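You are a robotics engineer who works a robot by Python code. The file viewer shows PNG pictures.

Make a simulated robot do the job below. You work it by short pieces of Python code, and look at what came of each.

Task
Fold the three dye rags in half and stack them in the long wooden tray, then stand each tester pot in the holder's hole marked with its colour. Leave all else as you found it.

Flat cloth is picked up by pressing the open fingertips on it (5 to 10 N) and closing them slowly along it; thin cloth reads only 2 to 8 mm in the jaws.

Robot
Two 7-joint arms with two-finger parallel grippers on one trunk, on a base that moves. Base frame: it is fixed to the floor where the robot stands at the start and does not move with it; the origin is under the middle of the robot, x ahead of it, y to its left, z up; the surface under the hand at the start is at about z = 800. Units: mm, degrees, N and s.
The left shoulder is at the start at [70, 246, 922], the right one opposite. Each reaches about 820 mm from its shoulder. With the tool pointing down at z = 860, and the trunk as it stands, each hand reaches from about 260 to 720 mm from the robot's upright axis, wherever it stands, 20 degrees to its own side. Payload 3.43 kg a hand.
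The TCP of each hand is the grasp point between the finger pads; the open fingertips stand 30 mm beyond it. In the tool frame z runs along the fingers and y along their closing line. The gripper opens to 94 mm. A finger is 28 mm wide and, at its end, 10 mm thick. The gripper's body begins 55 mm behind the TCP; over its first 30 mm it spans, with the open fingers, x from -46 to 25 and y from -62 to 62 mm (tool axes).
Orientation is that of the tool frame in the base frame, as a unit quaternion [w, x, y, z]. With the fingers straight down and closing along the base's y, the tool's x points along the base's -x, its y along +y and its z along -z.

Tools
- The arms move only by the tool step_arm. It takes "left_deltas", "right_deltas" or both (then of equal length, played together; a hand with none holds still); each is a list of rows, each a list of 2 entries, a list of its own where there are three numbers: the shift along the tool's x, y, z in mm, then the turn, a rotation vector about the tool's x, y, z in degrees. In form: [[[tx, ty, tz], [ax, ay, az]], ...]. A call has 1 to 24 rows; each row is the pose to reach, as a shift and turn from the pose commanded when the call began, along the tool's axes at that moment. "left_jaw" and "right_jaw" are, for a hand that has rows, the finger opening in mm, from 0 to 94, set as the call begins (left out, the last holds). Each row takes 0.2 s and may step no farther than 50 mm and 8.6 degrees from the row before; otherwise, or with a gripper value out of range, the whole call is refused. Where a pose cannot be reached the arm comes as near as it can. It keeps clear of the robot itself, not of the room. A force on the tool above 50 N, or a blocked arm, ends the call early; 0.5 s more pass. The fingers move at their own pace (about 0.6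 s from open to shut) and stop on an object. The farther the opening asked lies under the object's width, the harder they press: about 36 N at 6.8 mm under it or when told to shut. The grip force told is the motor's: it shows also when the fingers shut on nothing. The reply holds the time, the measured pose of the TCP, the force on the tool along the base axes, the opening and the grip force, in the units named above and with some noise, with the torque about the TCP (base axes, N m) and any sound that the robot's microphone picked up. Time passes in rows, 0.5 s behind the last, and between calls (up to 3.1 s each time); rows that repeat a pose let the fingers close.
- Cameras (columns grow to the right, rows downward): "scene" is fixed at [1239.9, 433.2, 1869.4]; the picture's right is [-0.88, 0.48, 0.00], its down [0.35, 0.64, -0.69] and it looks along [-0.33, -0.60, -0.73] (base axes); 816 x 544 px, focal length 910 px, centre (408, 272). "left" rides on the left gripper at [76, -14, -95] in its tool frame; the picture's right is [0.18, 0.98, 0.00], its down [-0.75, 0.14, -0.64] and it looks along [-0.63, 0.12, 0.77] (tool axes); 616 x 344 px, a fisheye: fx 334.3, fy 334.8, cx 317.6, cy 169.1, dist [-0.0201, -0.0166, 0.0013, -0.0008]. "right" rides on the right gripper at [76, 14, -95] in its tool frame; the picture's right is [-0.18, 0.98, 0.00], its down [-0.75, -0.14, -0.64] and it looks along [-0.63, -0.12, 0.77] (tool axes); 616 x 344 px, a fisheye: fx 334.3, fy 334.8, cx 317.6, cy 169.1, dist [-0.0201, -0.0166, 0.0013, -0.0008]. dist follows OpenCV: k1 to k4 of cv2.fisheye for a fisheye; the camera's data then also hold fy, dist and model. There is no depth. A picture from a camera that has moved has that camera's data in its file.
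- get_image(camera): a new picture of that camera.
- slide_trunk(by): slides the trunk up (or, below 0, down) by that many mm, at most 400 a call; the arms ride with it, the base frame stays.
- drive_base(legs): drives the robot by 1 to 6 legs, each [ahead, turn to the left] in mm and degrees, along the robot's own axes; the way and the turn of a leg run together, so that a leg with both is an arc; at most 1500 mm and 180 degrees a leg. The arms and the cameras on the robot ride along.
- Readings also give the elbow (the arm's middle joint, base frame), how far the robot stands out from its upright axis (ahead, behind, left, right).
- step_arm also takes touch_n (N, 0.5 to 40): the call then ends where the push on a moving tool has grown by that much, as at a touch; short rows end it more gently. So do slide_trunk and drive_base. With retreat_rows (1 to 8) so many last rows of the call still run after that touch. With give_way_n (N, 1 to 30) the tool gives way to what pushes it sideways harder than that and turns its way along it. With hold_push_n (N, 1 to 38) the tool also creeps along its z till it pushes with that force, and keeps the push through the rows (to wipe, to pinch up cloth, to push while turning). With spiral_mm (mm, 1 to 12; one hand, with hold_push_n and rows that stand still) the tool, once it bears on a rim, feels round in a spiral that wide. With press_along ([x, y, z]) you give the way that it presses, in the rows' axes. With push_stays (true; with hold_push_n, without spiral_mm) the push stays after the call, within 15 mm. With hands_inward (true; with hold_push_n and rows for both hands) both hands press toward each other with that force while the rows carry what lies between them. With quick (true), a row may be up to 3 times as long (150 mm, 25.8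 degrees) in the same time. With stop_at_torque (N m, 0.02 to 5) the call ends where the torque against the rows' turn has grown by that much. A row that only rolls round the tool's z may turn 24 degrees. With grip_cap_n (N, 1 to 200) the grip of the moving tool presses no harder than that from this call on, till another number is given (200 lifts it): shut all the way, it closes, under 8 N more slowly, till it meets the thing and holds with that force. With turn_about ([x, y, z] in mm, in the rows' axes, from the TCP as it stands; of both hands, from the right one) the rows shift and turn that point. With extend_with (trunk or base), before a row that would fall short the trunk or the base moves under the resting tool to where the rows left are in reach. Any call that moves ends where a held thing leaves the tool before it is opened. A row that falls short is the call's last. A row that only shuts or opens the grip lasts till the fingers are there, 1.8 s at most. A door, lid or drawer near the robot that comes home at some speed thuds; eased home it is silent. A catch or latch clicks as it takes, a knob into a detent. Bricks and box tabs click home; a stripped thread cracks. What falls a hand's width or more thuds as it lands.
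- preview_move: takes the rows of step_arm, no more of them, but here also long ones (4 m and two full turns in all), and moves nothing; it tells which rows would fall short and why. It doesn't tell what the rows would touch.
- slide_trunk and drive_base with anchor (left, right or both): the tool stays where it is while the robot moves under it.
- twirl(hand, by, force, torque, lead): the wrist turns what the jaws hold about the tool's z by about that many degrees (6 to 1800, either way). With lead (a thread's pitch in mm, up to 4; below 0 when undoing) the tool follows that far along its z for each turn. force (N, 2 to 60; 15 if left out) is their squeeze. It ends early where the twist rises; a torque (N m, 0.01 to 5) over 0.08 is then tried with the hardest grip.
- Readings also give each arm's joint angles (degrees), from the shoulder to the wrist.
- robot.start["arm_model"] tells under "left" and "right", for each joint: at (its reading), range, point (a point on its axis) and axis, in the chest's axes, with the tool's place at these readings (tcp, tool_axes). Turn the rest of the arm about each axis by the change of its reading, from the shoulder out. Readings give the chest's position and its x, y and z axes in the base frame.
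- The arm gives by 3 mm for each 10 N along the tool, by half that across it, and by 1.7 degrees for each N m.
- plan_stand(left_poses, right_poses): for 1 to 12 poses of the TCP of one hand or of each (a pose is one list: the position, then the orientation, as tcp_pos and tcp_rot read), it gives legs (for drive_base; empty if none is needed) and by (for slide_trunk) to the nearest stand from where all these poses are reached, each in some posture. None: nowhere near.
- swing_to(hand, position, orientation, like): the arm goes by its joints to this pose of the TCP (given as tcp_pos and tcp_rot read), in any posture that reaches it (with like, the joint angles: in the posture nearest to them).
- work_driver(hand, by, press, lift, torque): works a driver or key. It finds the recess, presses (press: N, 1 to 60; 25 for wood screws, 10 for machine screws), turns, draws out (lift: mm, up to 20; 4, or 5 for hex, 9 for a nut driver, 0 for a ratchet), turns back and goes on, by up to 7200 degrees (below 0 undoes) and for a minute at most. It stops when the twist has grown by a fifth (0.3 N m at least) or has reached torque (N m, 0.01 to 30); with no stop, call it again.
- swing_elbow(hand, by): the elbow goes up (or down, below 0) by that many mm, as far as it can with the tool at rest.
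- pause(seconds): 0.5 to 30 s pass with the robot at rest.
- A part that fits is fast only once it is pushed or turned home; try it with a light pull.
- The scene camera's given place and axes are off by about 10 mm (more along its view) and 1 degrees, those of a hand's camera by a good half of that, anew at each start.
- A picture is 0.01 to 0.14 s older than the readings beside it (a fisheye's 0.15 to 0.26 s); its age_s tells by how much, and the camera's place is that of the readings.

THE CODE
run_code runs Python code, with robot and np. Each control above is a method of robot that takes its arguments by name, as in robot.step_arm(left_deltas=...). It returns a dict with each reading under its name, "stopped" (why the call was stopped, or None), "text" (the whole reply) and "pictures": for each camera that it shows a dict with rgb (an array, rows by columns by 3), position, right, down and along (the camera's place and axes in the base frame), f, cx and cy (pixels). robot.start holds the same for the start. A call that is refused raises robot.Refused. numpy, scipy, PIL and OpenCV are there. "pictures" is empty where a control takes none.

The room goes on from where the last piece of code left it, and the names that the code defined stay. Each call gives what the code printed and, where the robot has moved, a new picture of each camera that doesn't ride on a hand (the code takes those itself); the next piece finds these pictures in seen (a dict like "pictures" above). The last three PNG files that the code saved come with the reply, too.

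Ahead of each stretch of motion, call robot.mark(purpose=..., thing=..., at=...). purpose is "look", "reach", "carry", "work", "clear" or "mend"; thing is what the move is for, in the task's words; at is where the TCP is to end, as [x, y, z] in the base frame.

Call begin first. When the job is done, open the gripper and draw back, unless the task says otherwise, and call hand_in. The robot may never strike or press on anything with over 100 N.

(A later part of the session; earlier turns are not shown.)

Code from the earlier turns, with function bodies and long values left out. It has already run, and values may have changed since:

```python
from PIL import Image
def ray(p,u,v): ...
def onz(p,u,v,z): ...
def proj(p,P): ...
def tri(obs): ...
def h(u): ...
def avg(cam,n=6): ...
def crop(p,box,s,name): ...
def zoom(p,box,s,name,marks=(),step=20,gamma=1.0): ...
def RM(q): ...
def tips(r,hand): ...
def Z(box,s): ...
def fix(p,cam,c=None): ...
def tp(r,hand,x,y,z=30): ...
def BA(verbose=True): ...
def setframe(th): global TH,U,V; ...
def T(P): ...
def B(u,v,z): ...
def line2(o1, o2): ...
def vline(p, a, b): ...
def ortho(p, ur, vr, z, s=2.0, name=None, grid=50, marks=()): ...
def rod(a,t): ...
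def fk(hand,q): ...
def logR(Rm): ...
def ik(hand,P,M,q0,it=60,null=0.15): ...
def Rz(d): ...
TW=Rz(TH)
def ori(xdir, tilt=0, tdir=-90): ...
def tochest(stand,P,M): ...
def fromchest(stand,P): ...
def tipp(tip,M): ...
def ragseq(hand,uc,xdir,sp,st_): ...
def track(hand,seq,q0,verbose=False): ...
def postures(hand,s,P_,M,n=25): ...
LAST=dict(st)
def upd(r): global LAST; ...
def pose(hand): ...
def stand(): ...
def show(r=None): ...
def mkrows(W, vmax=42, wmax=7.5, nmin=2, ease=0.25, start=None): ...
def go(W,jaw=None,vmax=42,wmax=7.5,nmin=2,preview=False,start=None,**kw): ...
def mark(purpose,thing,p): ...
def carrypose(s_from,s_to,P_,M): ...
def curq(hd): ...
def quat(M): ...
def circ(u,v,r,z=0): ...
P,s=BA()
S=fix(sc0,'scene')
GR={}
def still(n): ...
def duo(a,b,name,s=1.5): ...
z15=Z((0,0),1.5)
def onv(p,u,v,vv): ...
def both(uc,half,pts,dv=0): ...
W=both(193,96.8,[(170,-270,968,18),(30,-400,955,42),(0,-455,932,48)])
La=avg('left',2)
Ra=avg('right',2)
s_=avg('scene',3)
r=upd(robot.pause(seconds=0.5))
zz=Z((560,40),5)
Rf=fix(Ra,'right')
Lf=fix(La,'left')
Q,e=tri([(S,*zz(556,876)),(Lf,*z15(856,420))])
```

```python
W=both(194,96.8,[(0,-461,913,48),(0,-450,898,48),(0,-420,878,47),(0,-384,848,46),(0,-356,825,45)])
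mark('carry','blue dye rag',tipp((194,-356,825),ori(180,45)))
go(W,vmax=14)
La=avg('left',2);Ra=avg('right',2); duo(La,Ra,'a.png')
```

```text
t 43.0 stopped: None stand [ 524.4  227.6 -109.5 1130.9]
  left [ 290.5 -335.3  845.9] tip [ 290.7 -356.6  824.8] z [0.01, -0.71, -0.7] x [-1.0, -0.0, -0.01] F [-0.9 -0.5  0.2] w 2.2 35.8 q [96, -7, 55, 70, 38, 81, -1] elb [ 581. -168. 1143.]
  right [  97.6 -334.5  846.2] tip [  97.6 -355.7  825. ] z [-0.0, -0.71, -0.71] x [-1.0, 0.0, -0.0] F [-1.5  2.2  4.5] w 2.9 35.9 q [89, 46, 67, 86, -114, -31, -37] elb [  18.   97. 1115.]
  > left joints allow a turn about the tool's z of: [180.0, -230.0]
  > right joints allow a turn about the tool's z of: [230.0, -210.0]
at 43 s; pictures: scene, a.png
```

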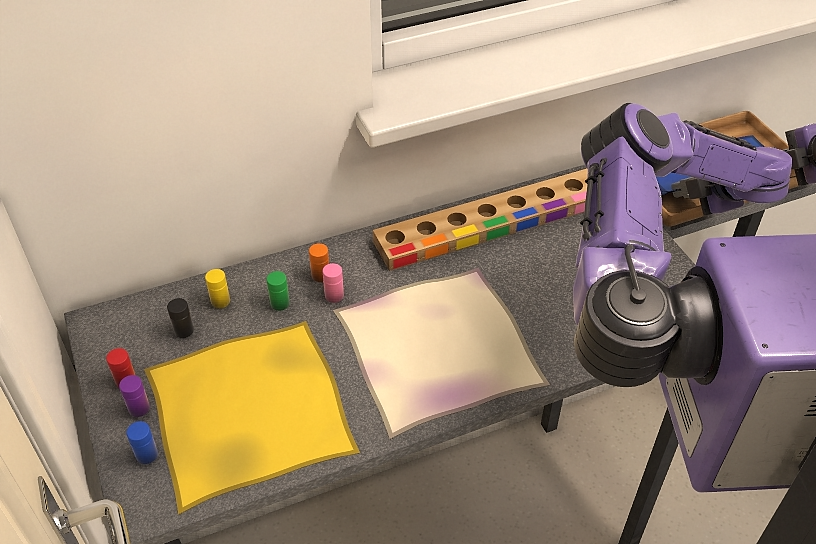

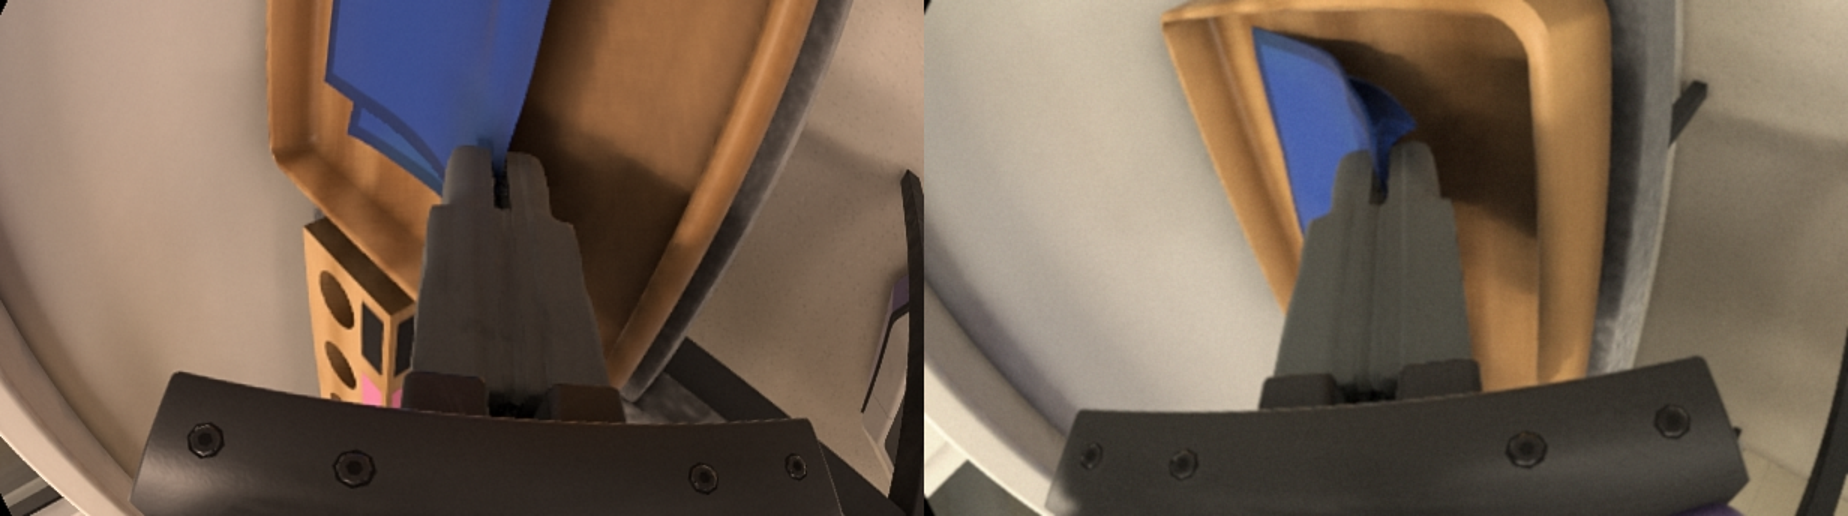

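```python
La=avg('left',8);Ra=avg('right',10)
zoom(Ra,(190,0,380,170),7,'a.png',gamma=0.55,step=10); zoom(La,(190,0,400,170),6,'b.png',gamma=0.6,step=10)
Rf=fix(Ra,'right');Lf=fix(La,'left')
print([T(onz(Rf,*z15(q[0]-924,q[1]),807)) for q in [(1254,27),(1415,125),(1352,76),(1303,232)]],[T(onz(Lf,*z15(*q),807)) for q in [(325,80),(347,134),(333,0)]])
```

```text
[array([  57.9, -444.9,  807. ]), array([  87.5, -361.5,  807. ]), array([  74.6, -387. ,  807. ]), array([ 175. , -467.9,  807. ])] [array([ 304.7, -476.9,  807. ]), array([ 324.2, -455.8,  807. ]), array([ 264.8, -473.8,  807. ])]
at 43 s; pictures: a.png, b.png
```

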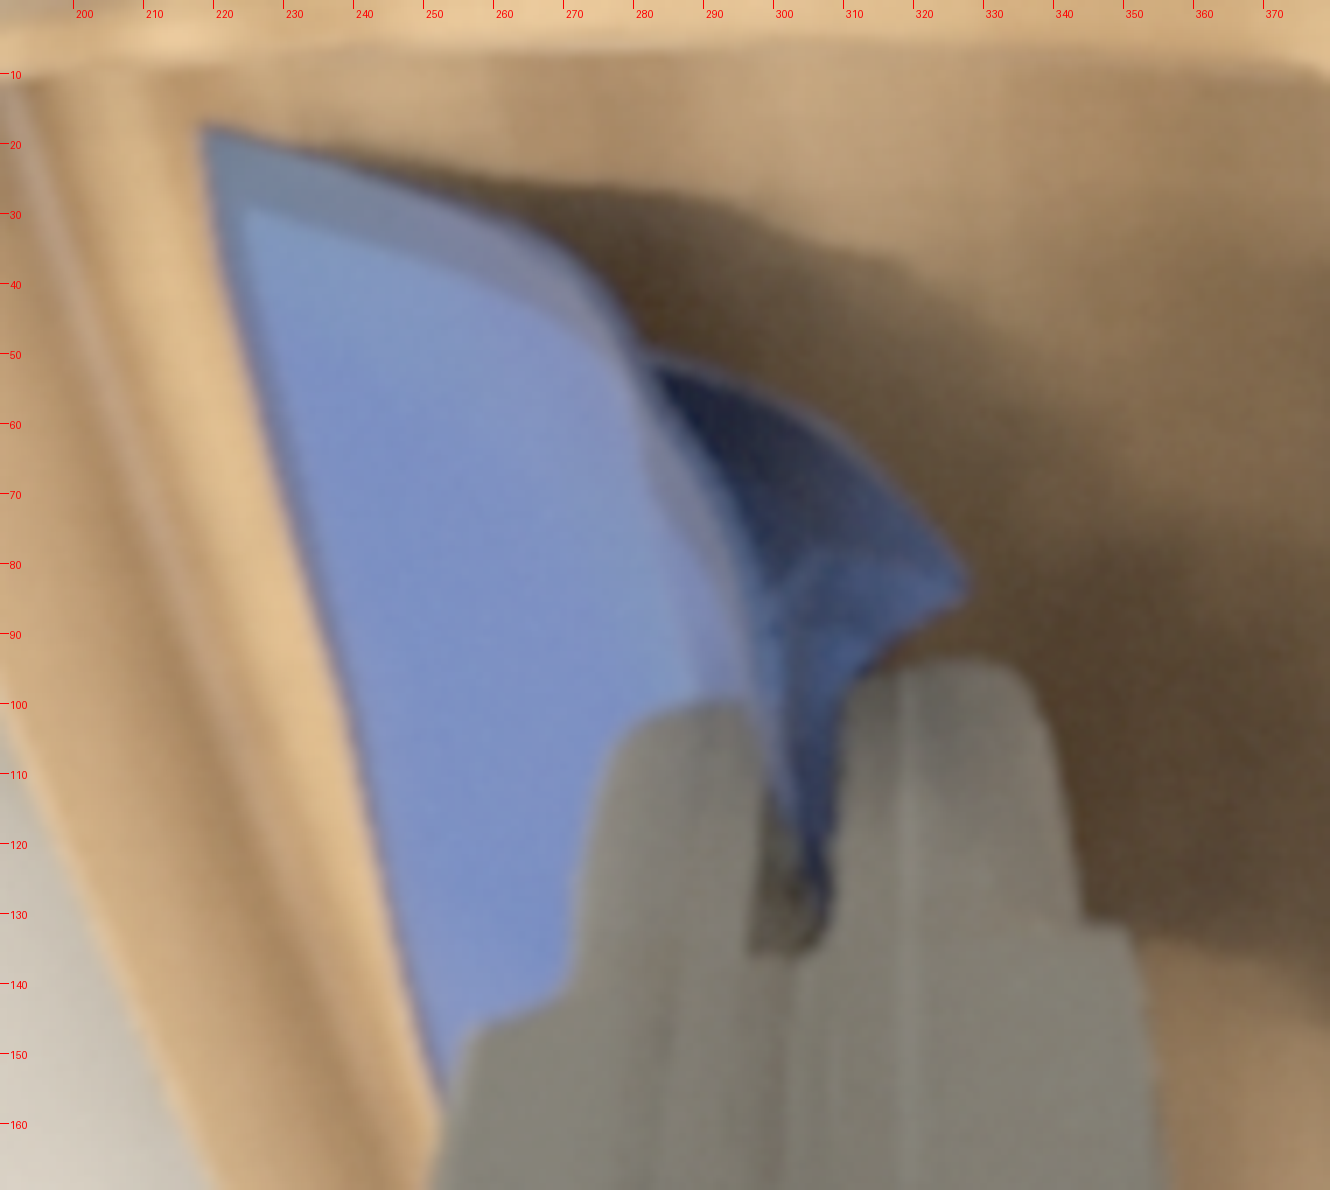

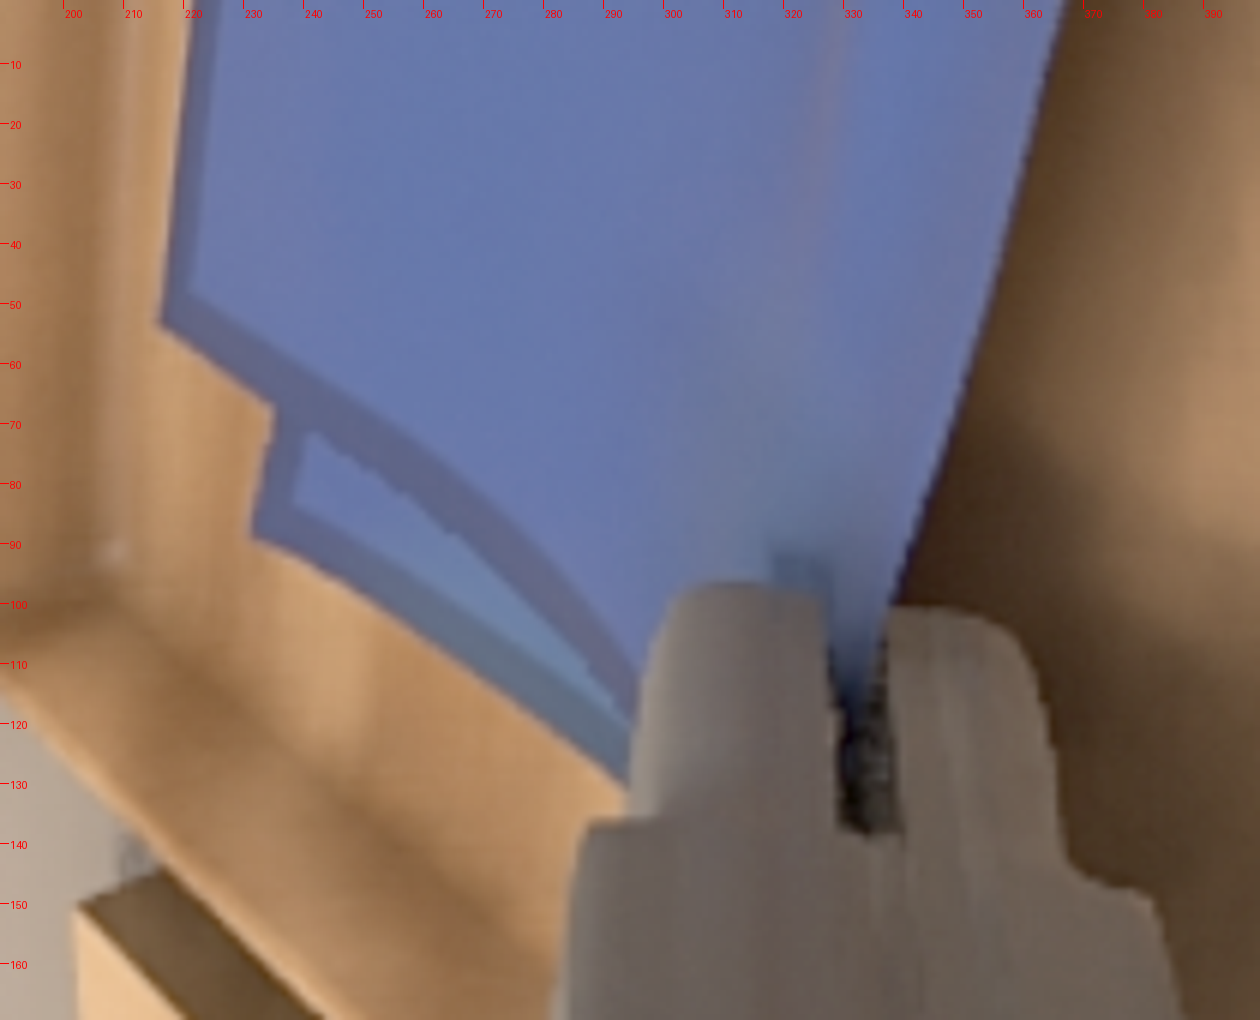

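```python
mark('carry','blue dye rag',tipp((194,-346,824),ori(180,40)))
go(both(194,96.8,[(0,-346,824,40)]),vmax=8,wmax=3)
mark('clear','blue dye rag',tipp((194,-290,900),ori(180,35)))
W=both(194,96.8,[(0,-330,840,40),(0,-290,900,35)])
rows=mkrows(W,vmax=22)
r=upd(robot.step_arm(left_deltas=still(2)+rows['left'],right_deltas=still(2)+rows['right'],left_jaw=16,right_jaw=16)); show(r)
La=avg('left',3);Ra=avg('right',3); duo(La,Ra,'a.png')
```

```text
t 44.1 stopped: None stand [ 524.5  227.6 -109.5 1130.9]
  left [ 290.8 -326.3  847.6] tip [ 290.7 -345.5  824.6] z [-0.0, -0.64, -0.77] x [-1.0, -0.0, 0.01] F [-1.2 -0.2  0.3] w 2.2 35.7 q [96, -5, 58, 71, 42, 80, -4] elb [ 589. -173. 1145.]
  right [  97.  -327.3  846.9] tip [  97.1 -346.7  823.9] z [0.0, -0.64, -0.77] x [-1.0, 0.0, -0.0] F [-1.   1.6  3.9] w 2.9 36.0 q [92, 45, 65, 85, -103, -35, -43] elb [  19.   94. 1124.]
  > left joints allow a turn about the tool's z of: [180.0, -230.0]
  > right joints allow a turn about the tool's z of: [220.0, -210.0]
t 46.6 stopped: None stand [ 524.4  227.7 -109.5 1131.3]
  left [ 290.1 -272.4  923.9] tip [ 290.1 -289.7  899.4] z [0.0, -0.58, -0.82] x [-1.0, 0.0, -0.0] F [-0.1  0.4 -0.3] w 16.2 0.2 q [107, -3, 64, 83, 49, 89, -8] elb [ 602. -171. 1201.]
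  right [  97.5 -272.5  924.6] tip [  97.5 -289.7  900.1] z [0.0, -0.57, -0.82] x [-1.0, 0.0, -0.0] F [-1.4  2.   3.7] w 15.8 0.0 q [103, 56, 66, 101, -91, -52, -43] elb [  -3.  146. 1161.]
  > left joints allow a turn about the tool's z of: [170.0, -250.0]
  > right joints allow a turn about the tool's z of: [210.0, -130.0]
at 47 s; pictures: scene, a.png
```

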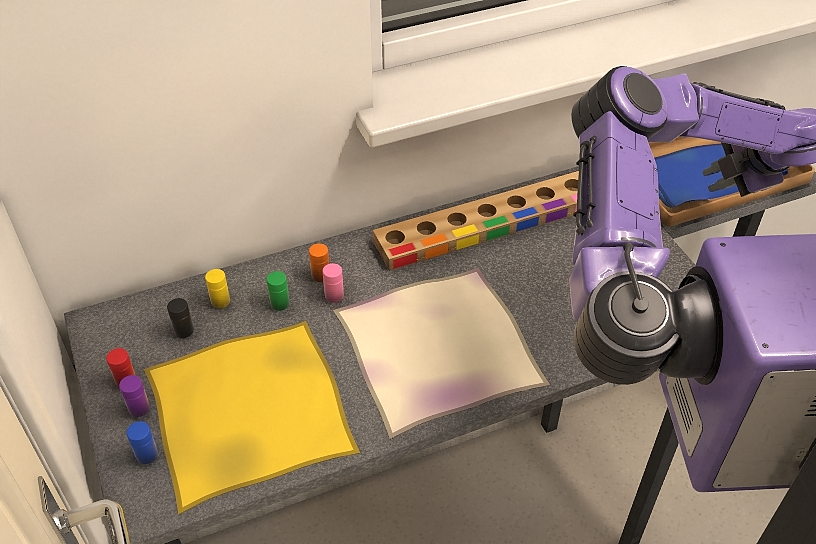

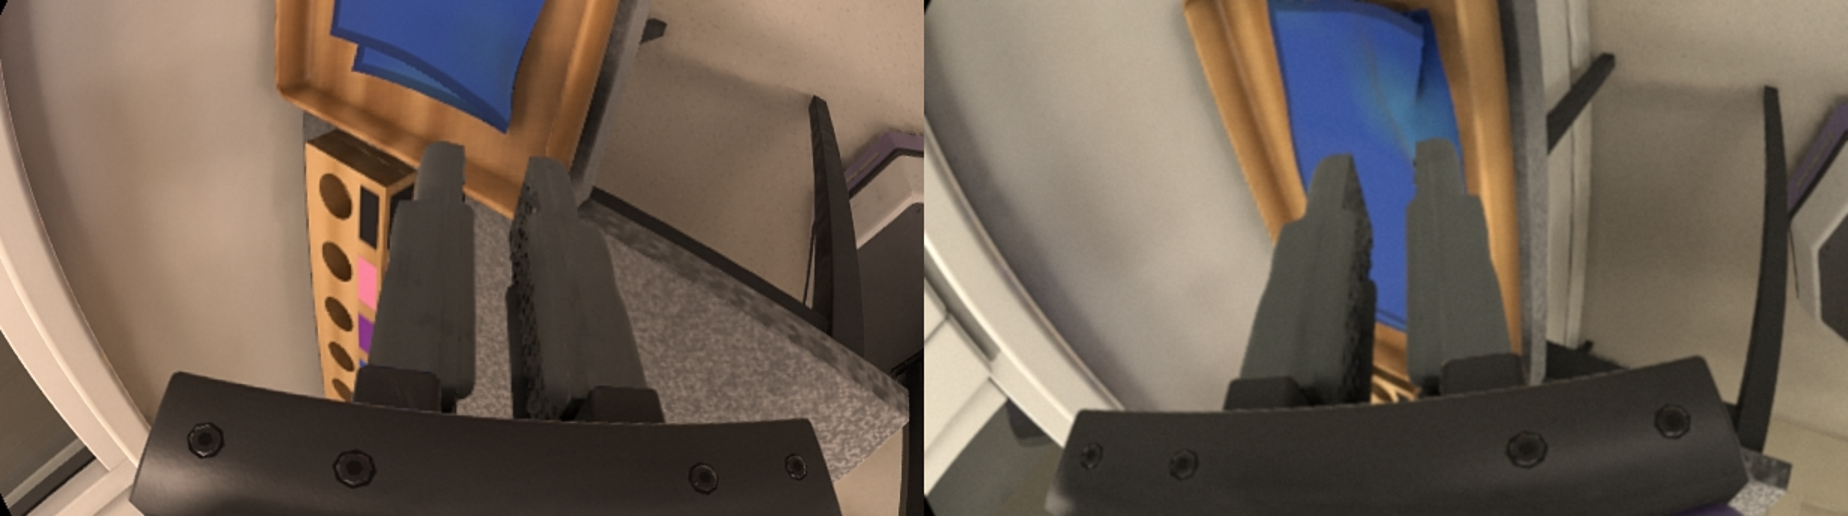

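```python
La=avg('left',6);Ra=avg('right',8); s_=avg('scene')
ims=[]
for p,c in ((La,'left'),(Ra,'right'),(s_,'scene')):
    ortho(fix(p,c),(20,370),(-510,-290),808,2.6,'t.png'); ims.append(np.array(Image.open('t.png')))
import os; os.remove('t.png')
Image.fromarray(np.concatenate([np.concatenate(ims[:2],1),np.concatenate([ims[2],ims[2]*0],1)],0)).save('a.png')
zoom(Ra,(190,0,400,140),6,'b.png',gamma=0.6,step=10)
```

```text
at 47 s; pictures: a.png, b.png
```

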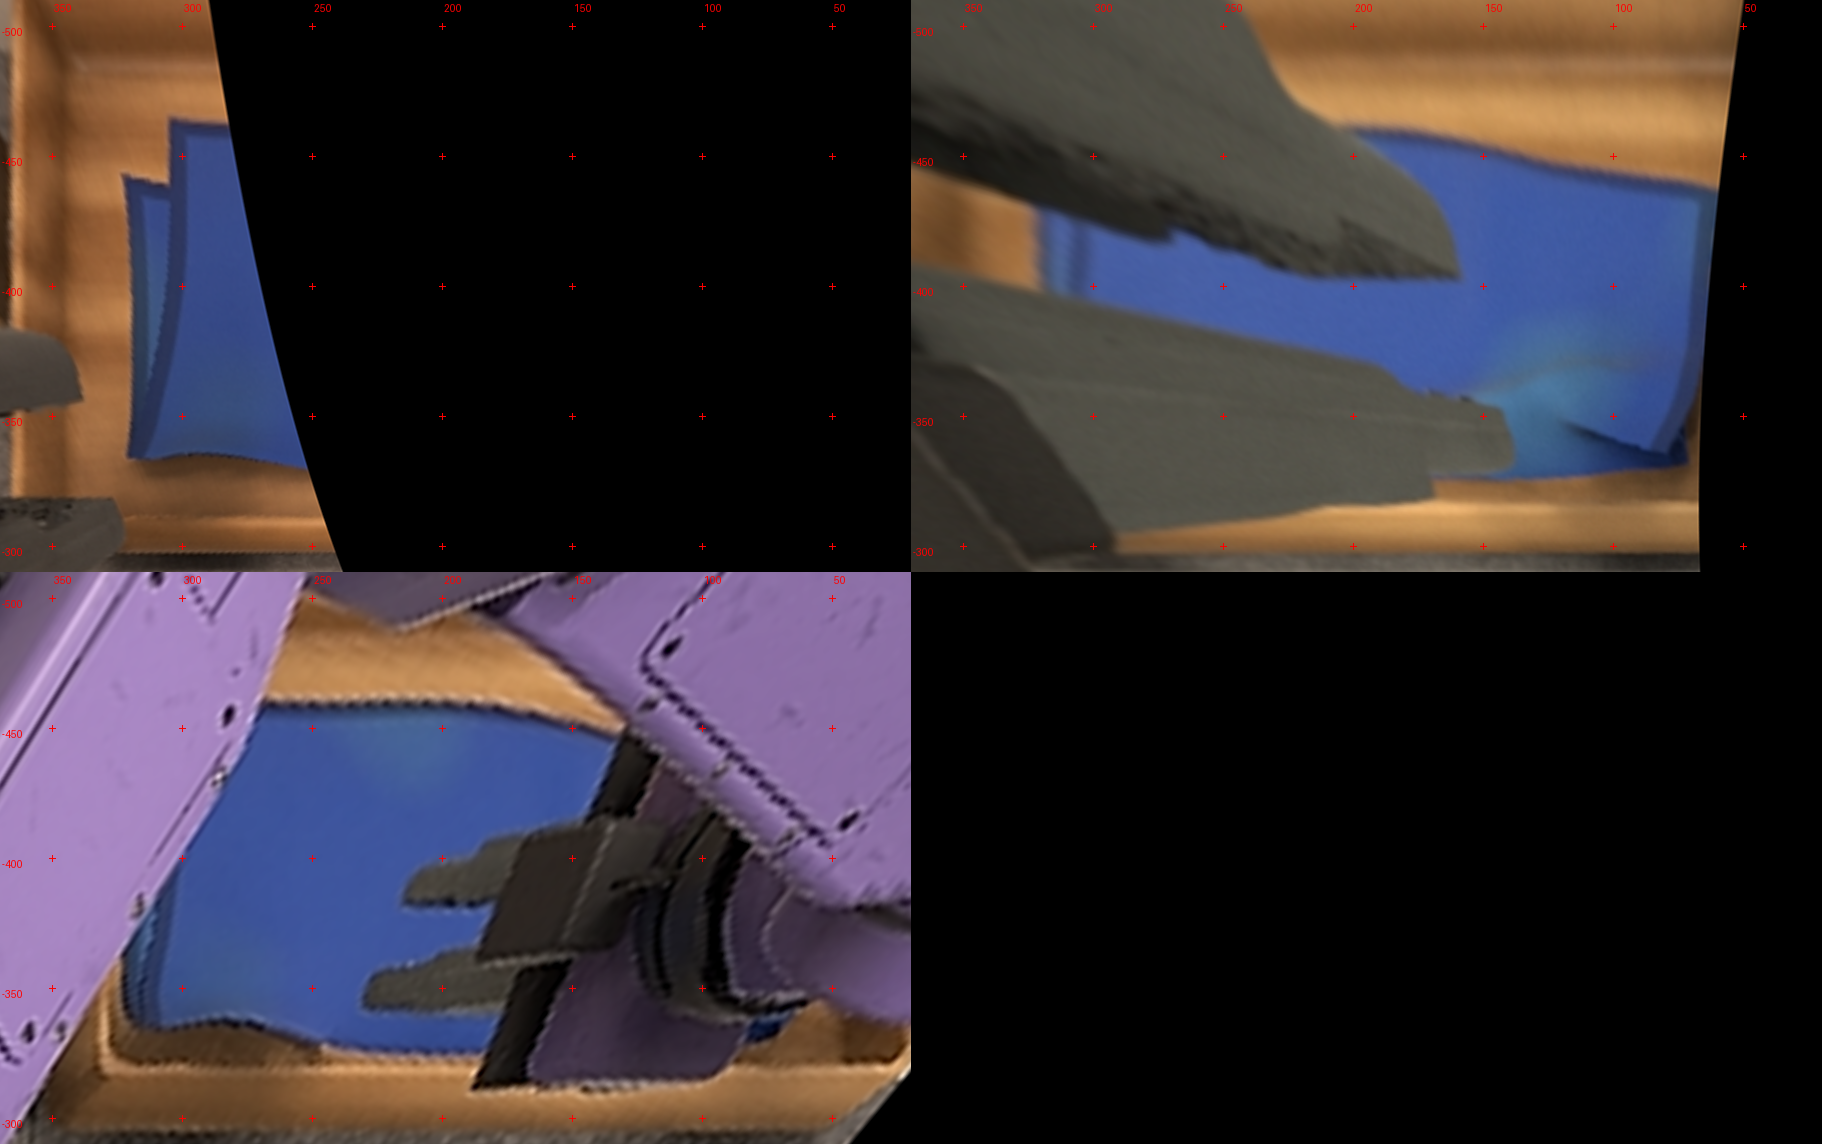

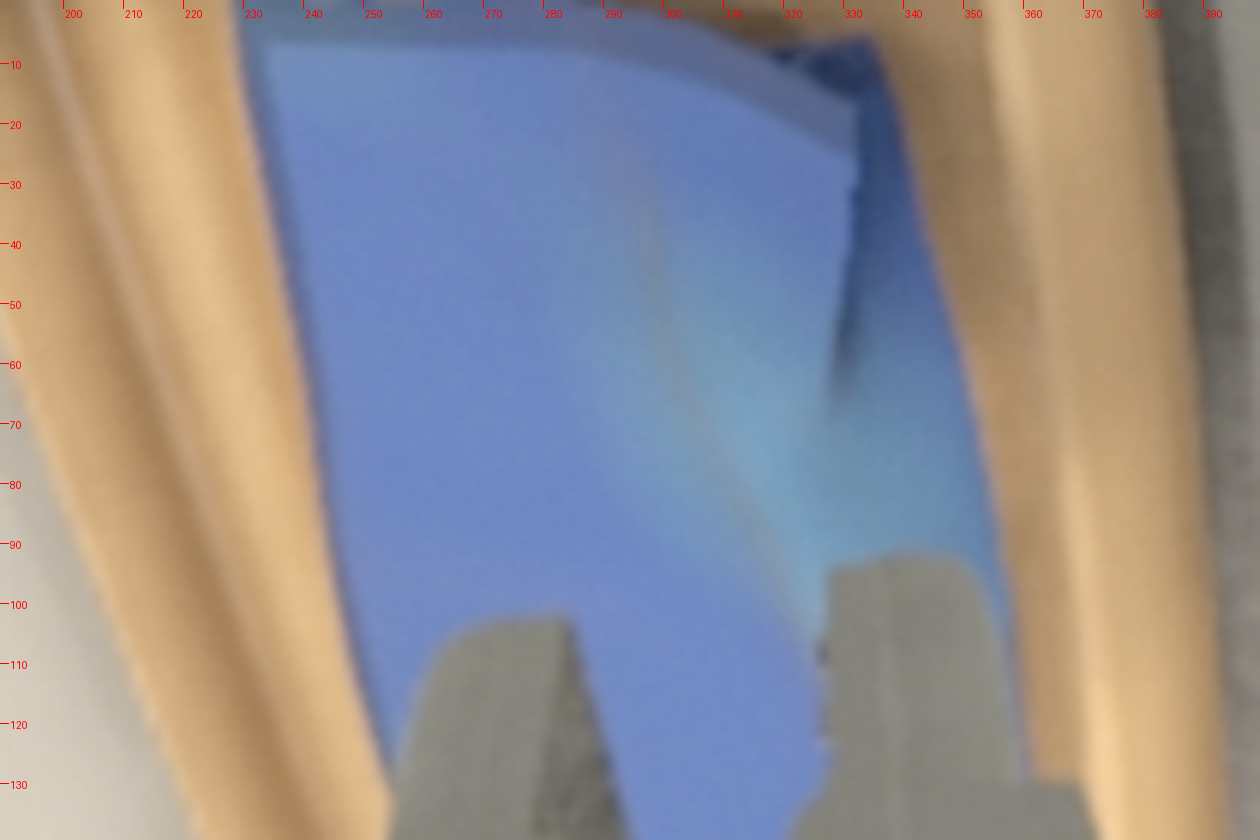

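```python
s0=stand(); Wst=(s0[0],s0[1],-64,s0[3]); g=GR['white']
Wc={hd:[carrypose(s0,Wst,np.r_[g[hd],990],ori(180))] for hd in g}
print(Wc)
go(Wc,preview=True)
mark('reach','white dye rag',(*(g['left']+g['right'])/2,990))
go(Wc,jaw={'left':40,'right':40})
r=upd(robot.drive_base(legs=[[0,Wst[2]-s0[2]]])); show(r)
L4=avg('left');R4=avg('right');sc4=avg('scene')
ims=[]
for p,c in ((L4,'left'),(R4,'right')):
    ims.append(np.array(zoom(p,(0,0,616,344),2,None,[(*proj(fix(p,c),v)[0],) for v in P.values()])))
Image.fromarray(np.concatenate(ims,0)).save('a.png')
ortho(fix(sc4,'scene'),(20,370),(-510,-290),808,3,'b.png');
```

```text
{'left': [(array([ 473.1, -354.5,  990. ]), array([[-0.7,  0.7,  0. ],
       [ 0.7,  0.7,  0. ],
       [ 0. ,  0. , -1. ]]))], 'right': [(array([ 339.1, -214.1,  990. ]), array([[-0.7,  0.7,  0. ],
       [ 0.7,  0.7,  0. ],
       [ 0. ,  0. , -1. ]]))]}
10 rows: every row is in reach
t 49.3 stopped: None stand [ 524.6  227.5 -109.5 1131. ]
  left [ 473.6 -354.7  989.9] tip [ 473.6 -354.7  959.9] z [0.0, 0.0, -1.0] x [-0.7, 0.71, 0.0] F [0.1 0.4 0.2] w 40.2 0.1 q [114, 30, 64, 83, 83, 96, -99] elb [ 764. -193. 1226.]
  right [ 338.8 -213.4  989.5] tip [ 338.6 -213.4  959.5] z [-0.0, -0.0, -1.0] x [-0.7, 0.71, 0.0] F [-0.7 -0.3  0.3] w 39.8 0.0 q [119, 19, 65, 96, -38, -89, 29] elb [ 119.   28. 1256.]
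  > left joints allow a turn about the tool's z of: [70.0, -270.0]
  > right joints allow a turn about the tool's z of: [190.0, -250.0]
t 51.9 stopped: None stand [ 524.3  227.4  -63.9 1131. ]
  left [ 903.6 -217.1  990. ] tip [ 903.6 -217.1  960. ] z [0.0, 0.0, -1.0] x [-1.0, -0.0, 0.0] F [-0.4  0.1 -0.1] w 40.2 0.0 q [114, 30, 64, 83, 83, 96, -98] elb [ 994.  103. 1226.]
  right [ 708.7 -214.4  989.6] tip [ 708.6 -214.5  959.6] z [-0.0, -0.0, -1.0] x [-1.0, -0.0, 0.0] F [-0.  -0.7  0.3] w 39.8 0.0 q [119, 19, 65, 95, -37, -89, 29] elb [ 383. -202. 1256.]
at 52 s; pictures: scene, a.png, b.png
```

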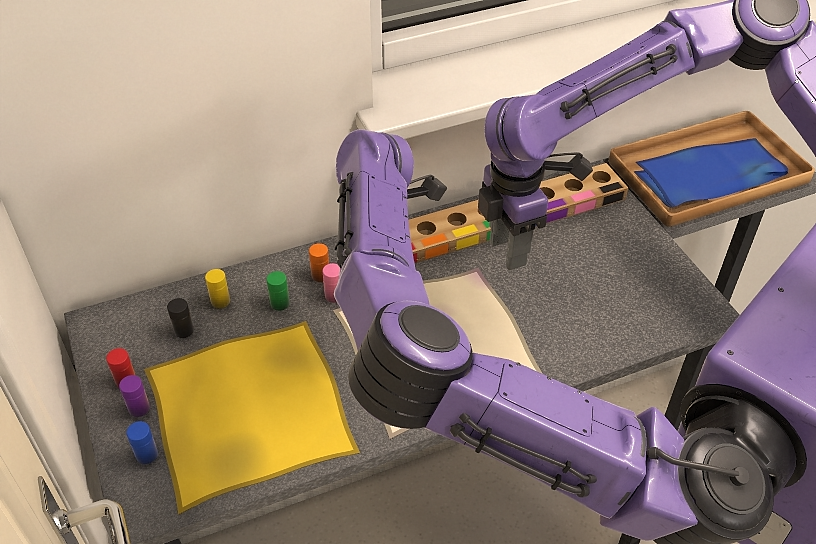

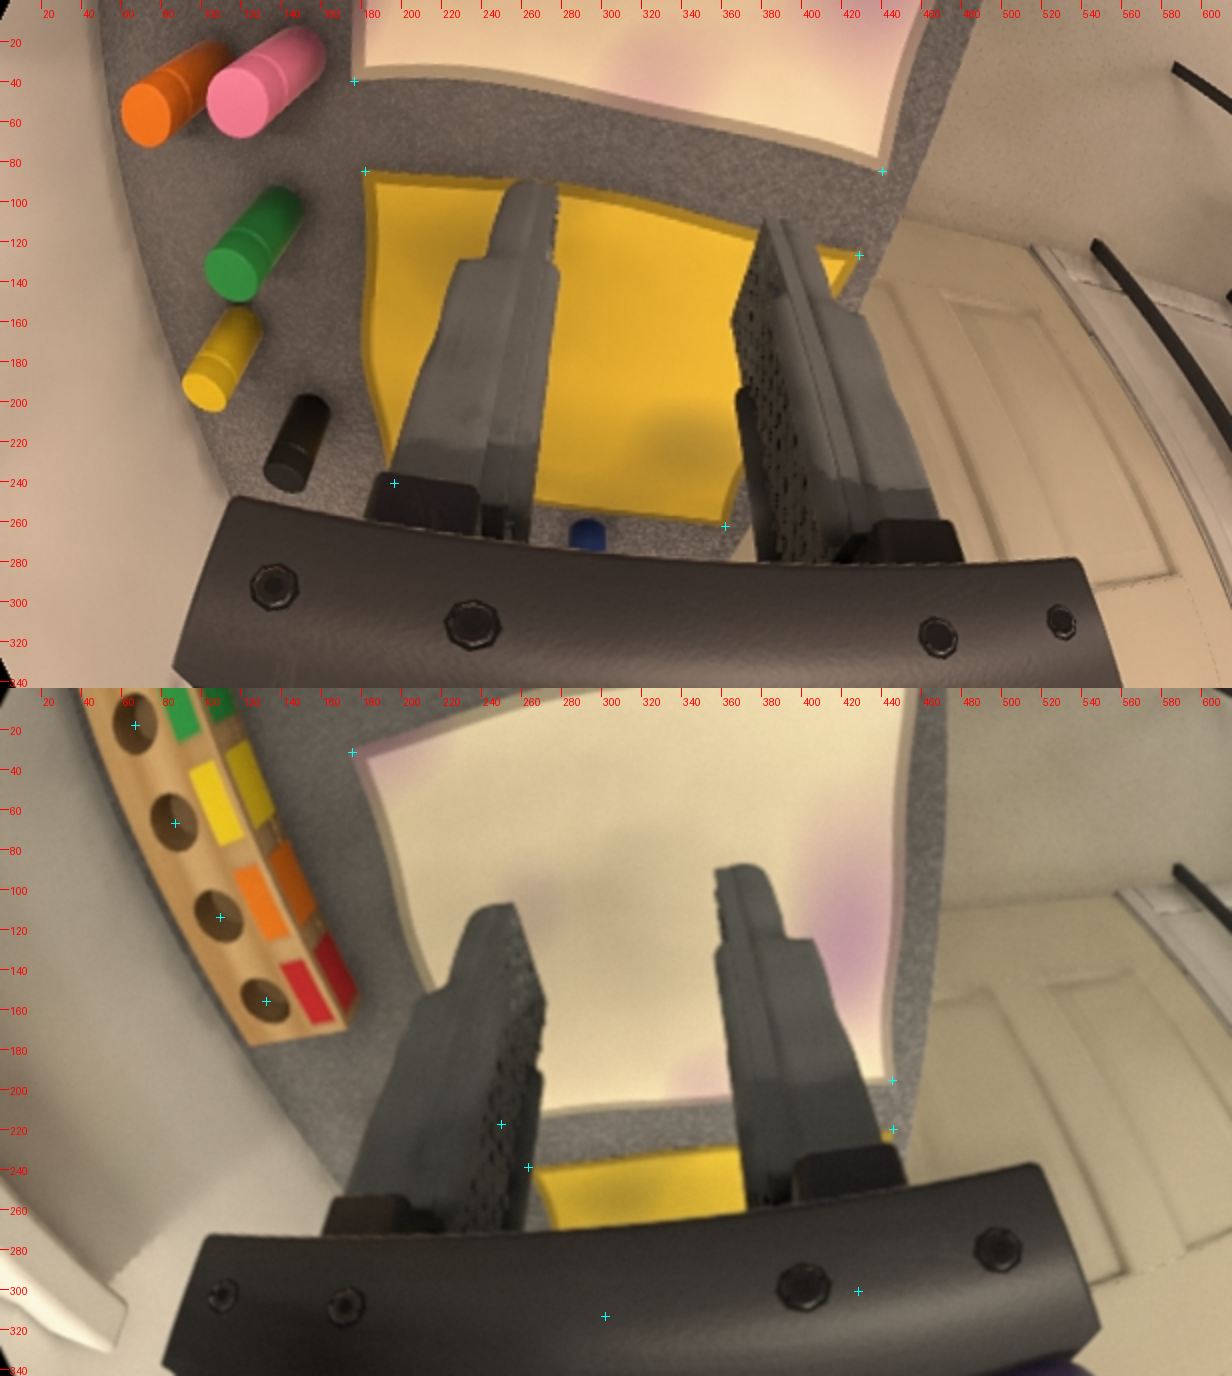

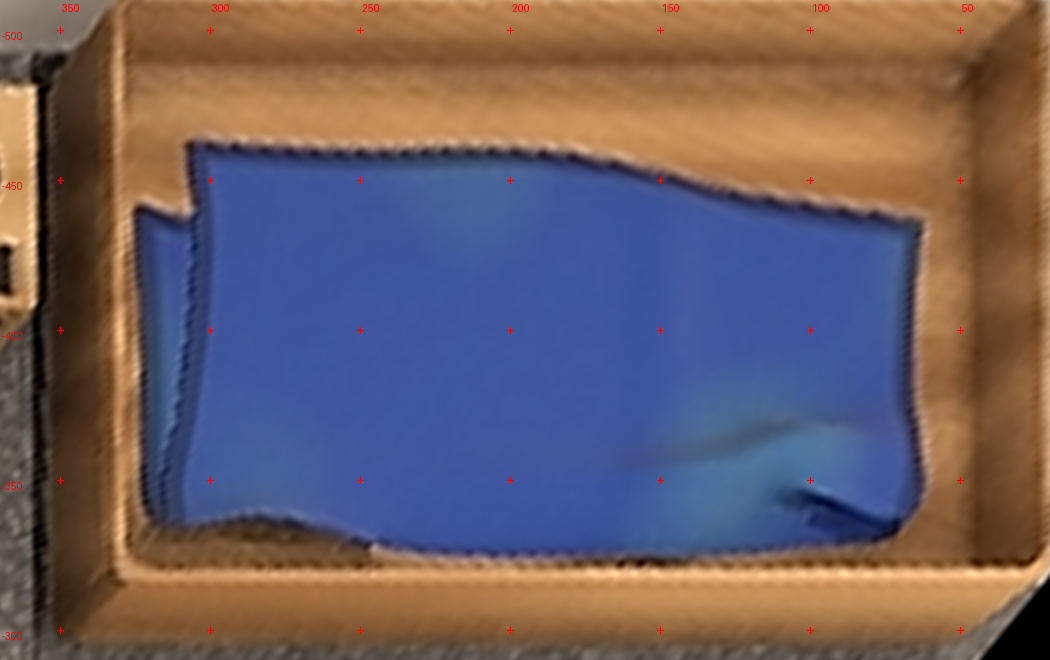

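```python
def FT(hd): return TW.T@np.array(LAST[hd+'_force']),TW.T@np.array(LAST[hd+'_ft_torque'])
def press_rag(name,g,f=9):
    mark('reach',name+' dye rag',(*(g['left']+g['right'])/2,832))
    go({hd:[(np.r_[g[hd],900],ori(180)),(np.r_[g[hd],838],ori(180))] for hd in g},vmax=35)
    f0={hd:FT(hd) for hd in g}
    r=upd(robot.step_arm(left_deltas=still(8),right_deltas=still(8),hold_push_n=f)); show(r)
    for hd in g:
        F,Tq=FT(hd); F=F-f0[hd][0];Tq=Tq-f0[hd][1]; print(hd,'dF',F,'dT',Tq.round(3).tolist(),'centre of pressure u,v',-Tq[1]/F[2]*1000,(Tq[0]-0.03*F[1])/F[2]*1000)
    return f0
g={hd:GR['white'][hd]+[0,-2.5] for hd in ('left','right')}
f0=press_rag('white',g)
La=avg('left',2);Ra=avg('right',2); duo(La,Ra,'a.png')
```

```text
t 53.9 stopped: None stand [ 524.7  227.6  -64.  1130.2]
  left [ 903.4 -219.1  838.3] tip [ 903.4 -219.1  808.3] z [0.0, 0.0, -1.0] x [-1.0, -0.0, 0.0] F [-0.4  0.1  0.4] w 40.2 0.0 q [98, 27, 62, 80, 79, 80, -90] elb [ 993.   80. 1152.]
  right [ 709.9 -216.6  837.8] tip [ 709.8 -216.6  807.8] z [-0.0, -0.0, -1.0] x [-1.0, -0.0, 0.0] F [ 0.1 -0.2  0.1] w 39.8 0.1 q [104, 15, 58, 92, -56, -73, 26] elb [ 412. -219. 1182.]
  > left joints allow a turn about the tool's z of: [80.0, -270.0]
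  > right joints allow a turn about the tool's z of: [190.0, -210.0]
t 55.7 stopped: None stand [ 523.8  229.   -64.  1130.2]
  left [ 903.3 -219.   831.6] tip [ 903.5 -219.   801.6] z [0.0, -0.0, -1.0] x [-1.0, -0.0, -0.0] F [1.7 0.4 8.5] w 40.2 0.0 q [97, 27, 62, 79, 79, 79, -90] elb [ 992.   78. 1148.]
  right [ 709.4 -216.5  831.8] tip [ 709.5 -216.5  801.8] z [0.0, 0.0, -1.0] x [-1.0, -0.0, -0.0] F [-0.6 -1.7  8.6] w 39.8 0.1 q [103, 15, 57, 92, -57, -72, 26] elb [ 413. -219. 1178.]
  > left joints allow a turn about the tool's z of: [80.0, -270.0]
  > right joints allow a turn about the tool's z of: [190.0, -210.0]
left dF [2.1 0.3 8.1] dT [-0.017, -0.032, -0.02] centre of pressure u,v 3.9415093983211444 -3.2498077631238087
right dF [-0.7 -1.5  8.5] dT [0.028, 0.114, 0.04] centre of pressure u,v -13.362182002496022 8.573521525762725
at 56 s; pictures: scene, a.png
```

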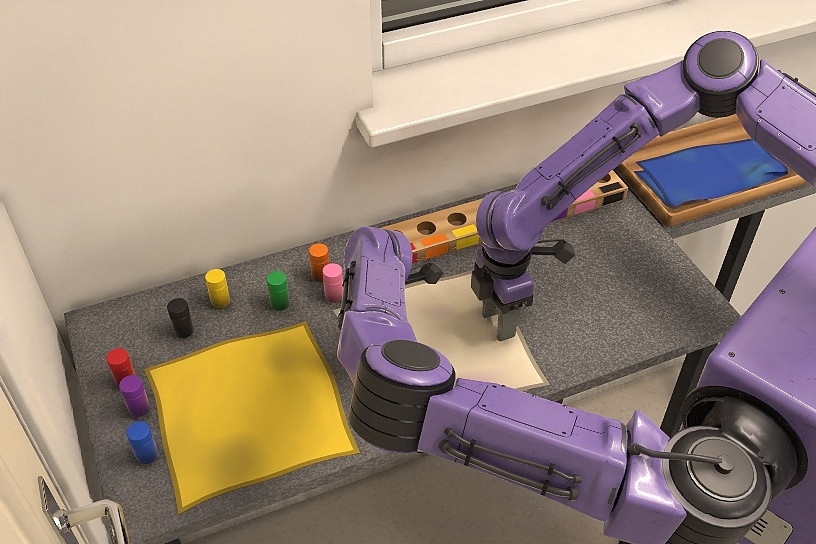

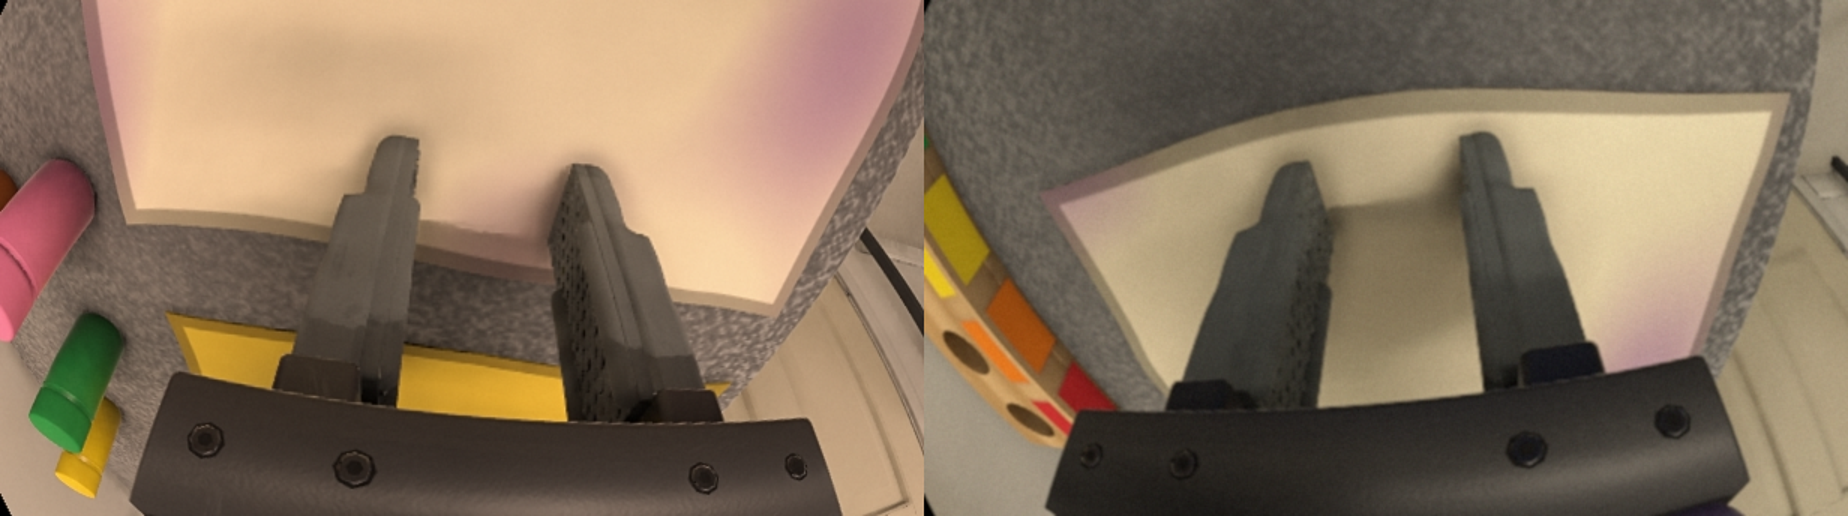

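```python
print([T(onz(fix(La,'left'),*z15(*q),802)) for q in [(127,226),(775,319)]],[T(onz(fix(Ra,'right'),*z15(q[0]-924,q[1]),802)) for q in [(1040,193),(1789,92)]])
def pinch(name,g):
    mark('work',name+' dye rag',(*(g['left']+g['right'])/2,831))
    for j in (28,16,0):
        r=upd(robot.step_arm(left_deltas=still(3),right_deltas=still(3),left_jaw=j,right_jaw=j,hold_push_n=9,grip_cap_n=30))
    show(r)
pinch('white',g)
La=avg('left',2);Ra=avg('right',2); duo(La,Ra,'a.png')
```

```text
[array([ 935.4, -344.4,  802. ]), array([940.7, -90.3, 802. ])] [array([ 684.1, -337.9,  802. ]), array([690.4, -87.3, 802. ])]
t 59.4 stopped: None stand [ 523.7  229.4  -64.  1130.3]
  left [ 902.7 -218.7  831.6] tip [ 902.8 -218.8  801.6] z [0.0, -0.0, -1.0] x [-1.0, -0.0, -0.0] F [-0.4  0.9  9.7] w 2.2 36.5 q [97, 27, 62, 79, 79, 79, -90] elb [ 991.   78. 1148.]
  right [ 709.6 -214.9  831.8] tip [ 709.5 -214.8  801.8] z [-0.0, 0.0, -1.0] x [-1.0, 0.0, 0.0] F [0.4 0.3 8.3] w 2.2 35.6 q [103, 15, 57, 92, -56, -72, 26] elb [ 414. -219. 1179.]
  > left joints allow a turn about the tool's z of: [80.0, -270.0]
  > right joints allow a turn about the tool's z of: [190.0, -210.0]
at 59 s; pictures: scene, a.png
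```

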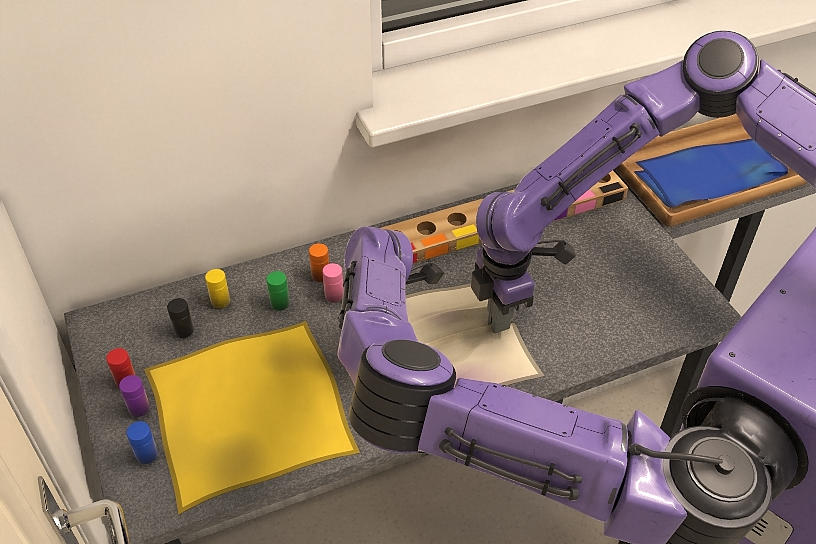

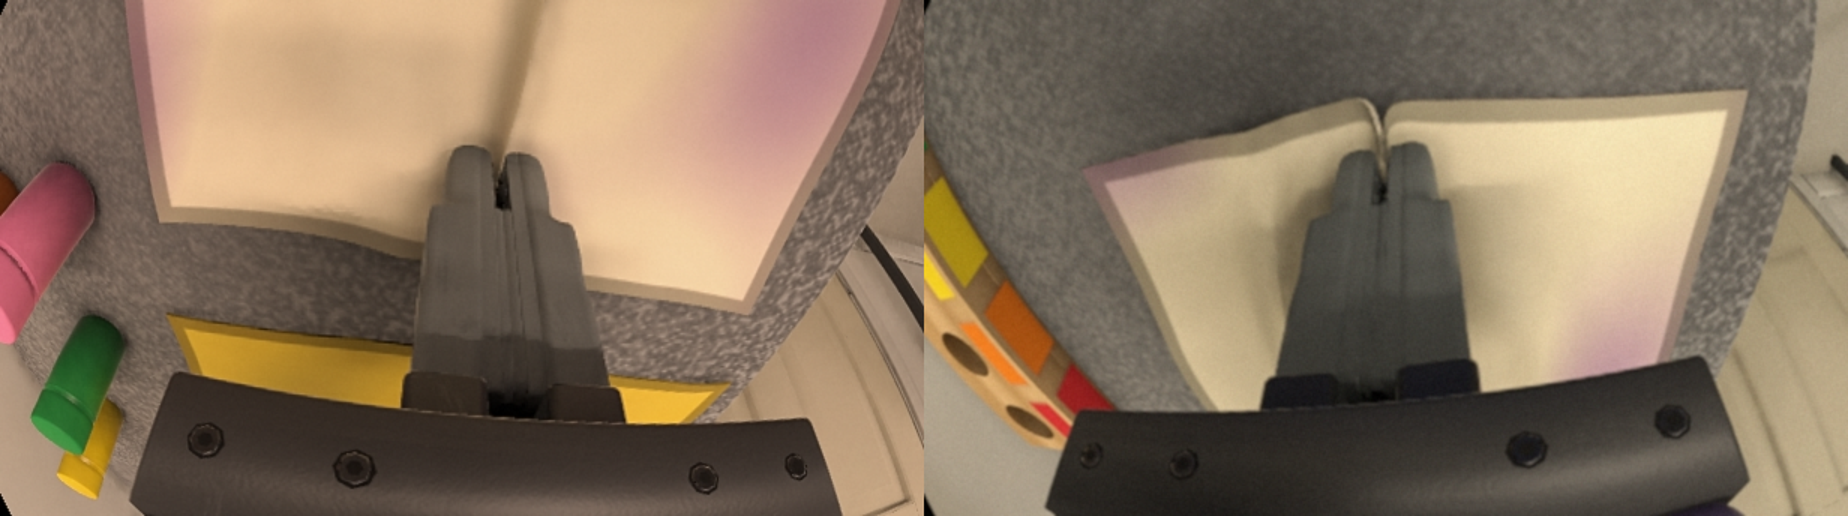

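```python
print([T(onz(fix(La,'left'),*z15(*q),802)) for q in [(160,222),(751,314)]],[T(onz(fix(Ra,'right'),*z15(q[0]-924,q[1]),802)) for q in [(1082,171),(1748,90)]])
def lift(name,z=995):
    W={hd:[(np.r_[pose(hd)[0][:2],z+3],ori(180))] for hd in ('left','right')}
    mark('work',name+' dye rag',(W['left'][0][0]+W['right'][0][0])/2)
    return go(W,vmax=22)
r=lift('white')
La=avg('left',2);Ra=avg('right',2); duo(La,Ra,'a.png')
if min(LAST['left_gripper_width'],LAST['right_gripper_width'])>1.2 and not r['stopped']:
    mark('carry','white dye rag',(405,-285,995))
    r=upd(robot.drive_base(legs=[[0,-109.5-stand()[2]]])); show(r)
    La=avg('left',2);Ra=avg('right',2); duo(La,Ra,'b.png')
```

```text
[array([ 930. , -327.4,  802. ]), array([ 939.2, -104.9,  802. ])] [array([ 681. , -311.4,  802. ]), array([ 690.3, -103.8,  802. ])]
t 61.9 stopped: None stand [ 524.8  227.6  -64.  1130.7]
  left [ 903.8 -219.9  992.6] tip [ 903.7 -219.8  962.6] z [-0.01, 0.0, -1.0] x [-1.0, -0.0, 0.01] F [-1.2  0.1 -0.8] w 2.1 36.2 q [114, 29, 64, 81, 84, 96, -100] elb [ 991.  101. 1227.]
  right [ 709.7 -215.8  993.2] tip [ 709.8 -215.7  963.2] z [0.0, 0.0, -1.0] x [-1.0, 0.0, -0.0] F [ 0.7 -0.1 -0.1] w 2.2 36.1 q [120, 19, 64, 95, -36, -88, 27] elb [ 383. -198. 1262.]
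  > left joints allow a turn about the tool's z of: [70.0, -270.0]
  > right joints allow a turn about the tool's z of: [190.0, -250.0]
t 65.6 stopped: None stand [ 524.5  227.5 -108.6 1130.7]
  left [ 480.6 -357.1  992.9] tip [ 480.5 -356.9  962.9] z [-0.0, 0.01, -1.0] x [-0.71, 0.7, 0.01] F [-1.4  1.4  0.1] w 2.1 35.6 q [114, 29, 64, 82, 84, 96, -100] elb [ 768. -190. 1227.]
  right [ 344.8 -217.4  994. ] tip [ 344.9 -217.7  964. ] z [0.0, -0.01, -1.0] x [-0.71, 0.7, -0.01] F [ 0.9 -1.3  0.1] w 2.2 35.8 q [120, 19, 64, 95, -36, -88, 27] elb [ 124.   25. 1263.]
at 66 s; pictures: scene, a.png, b.png
```

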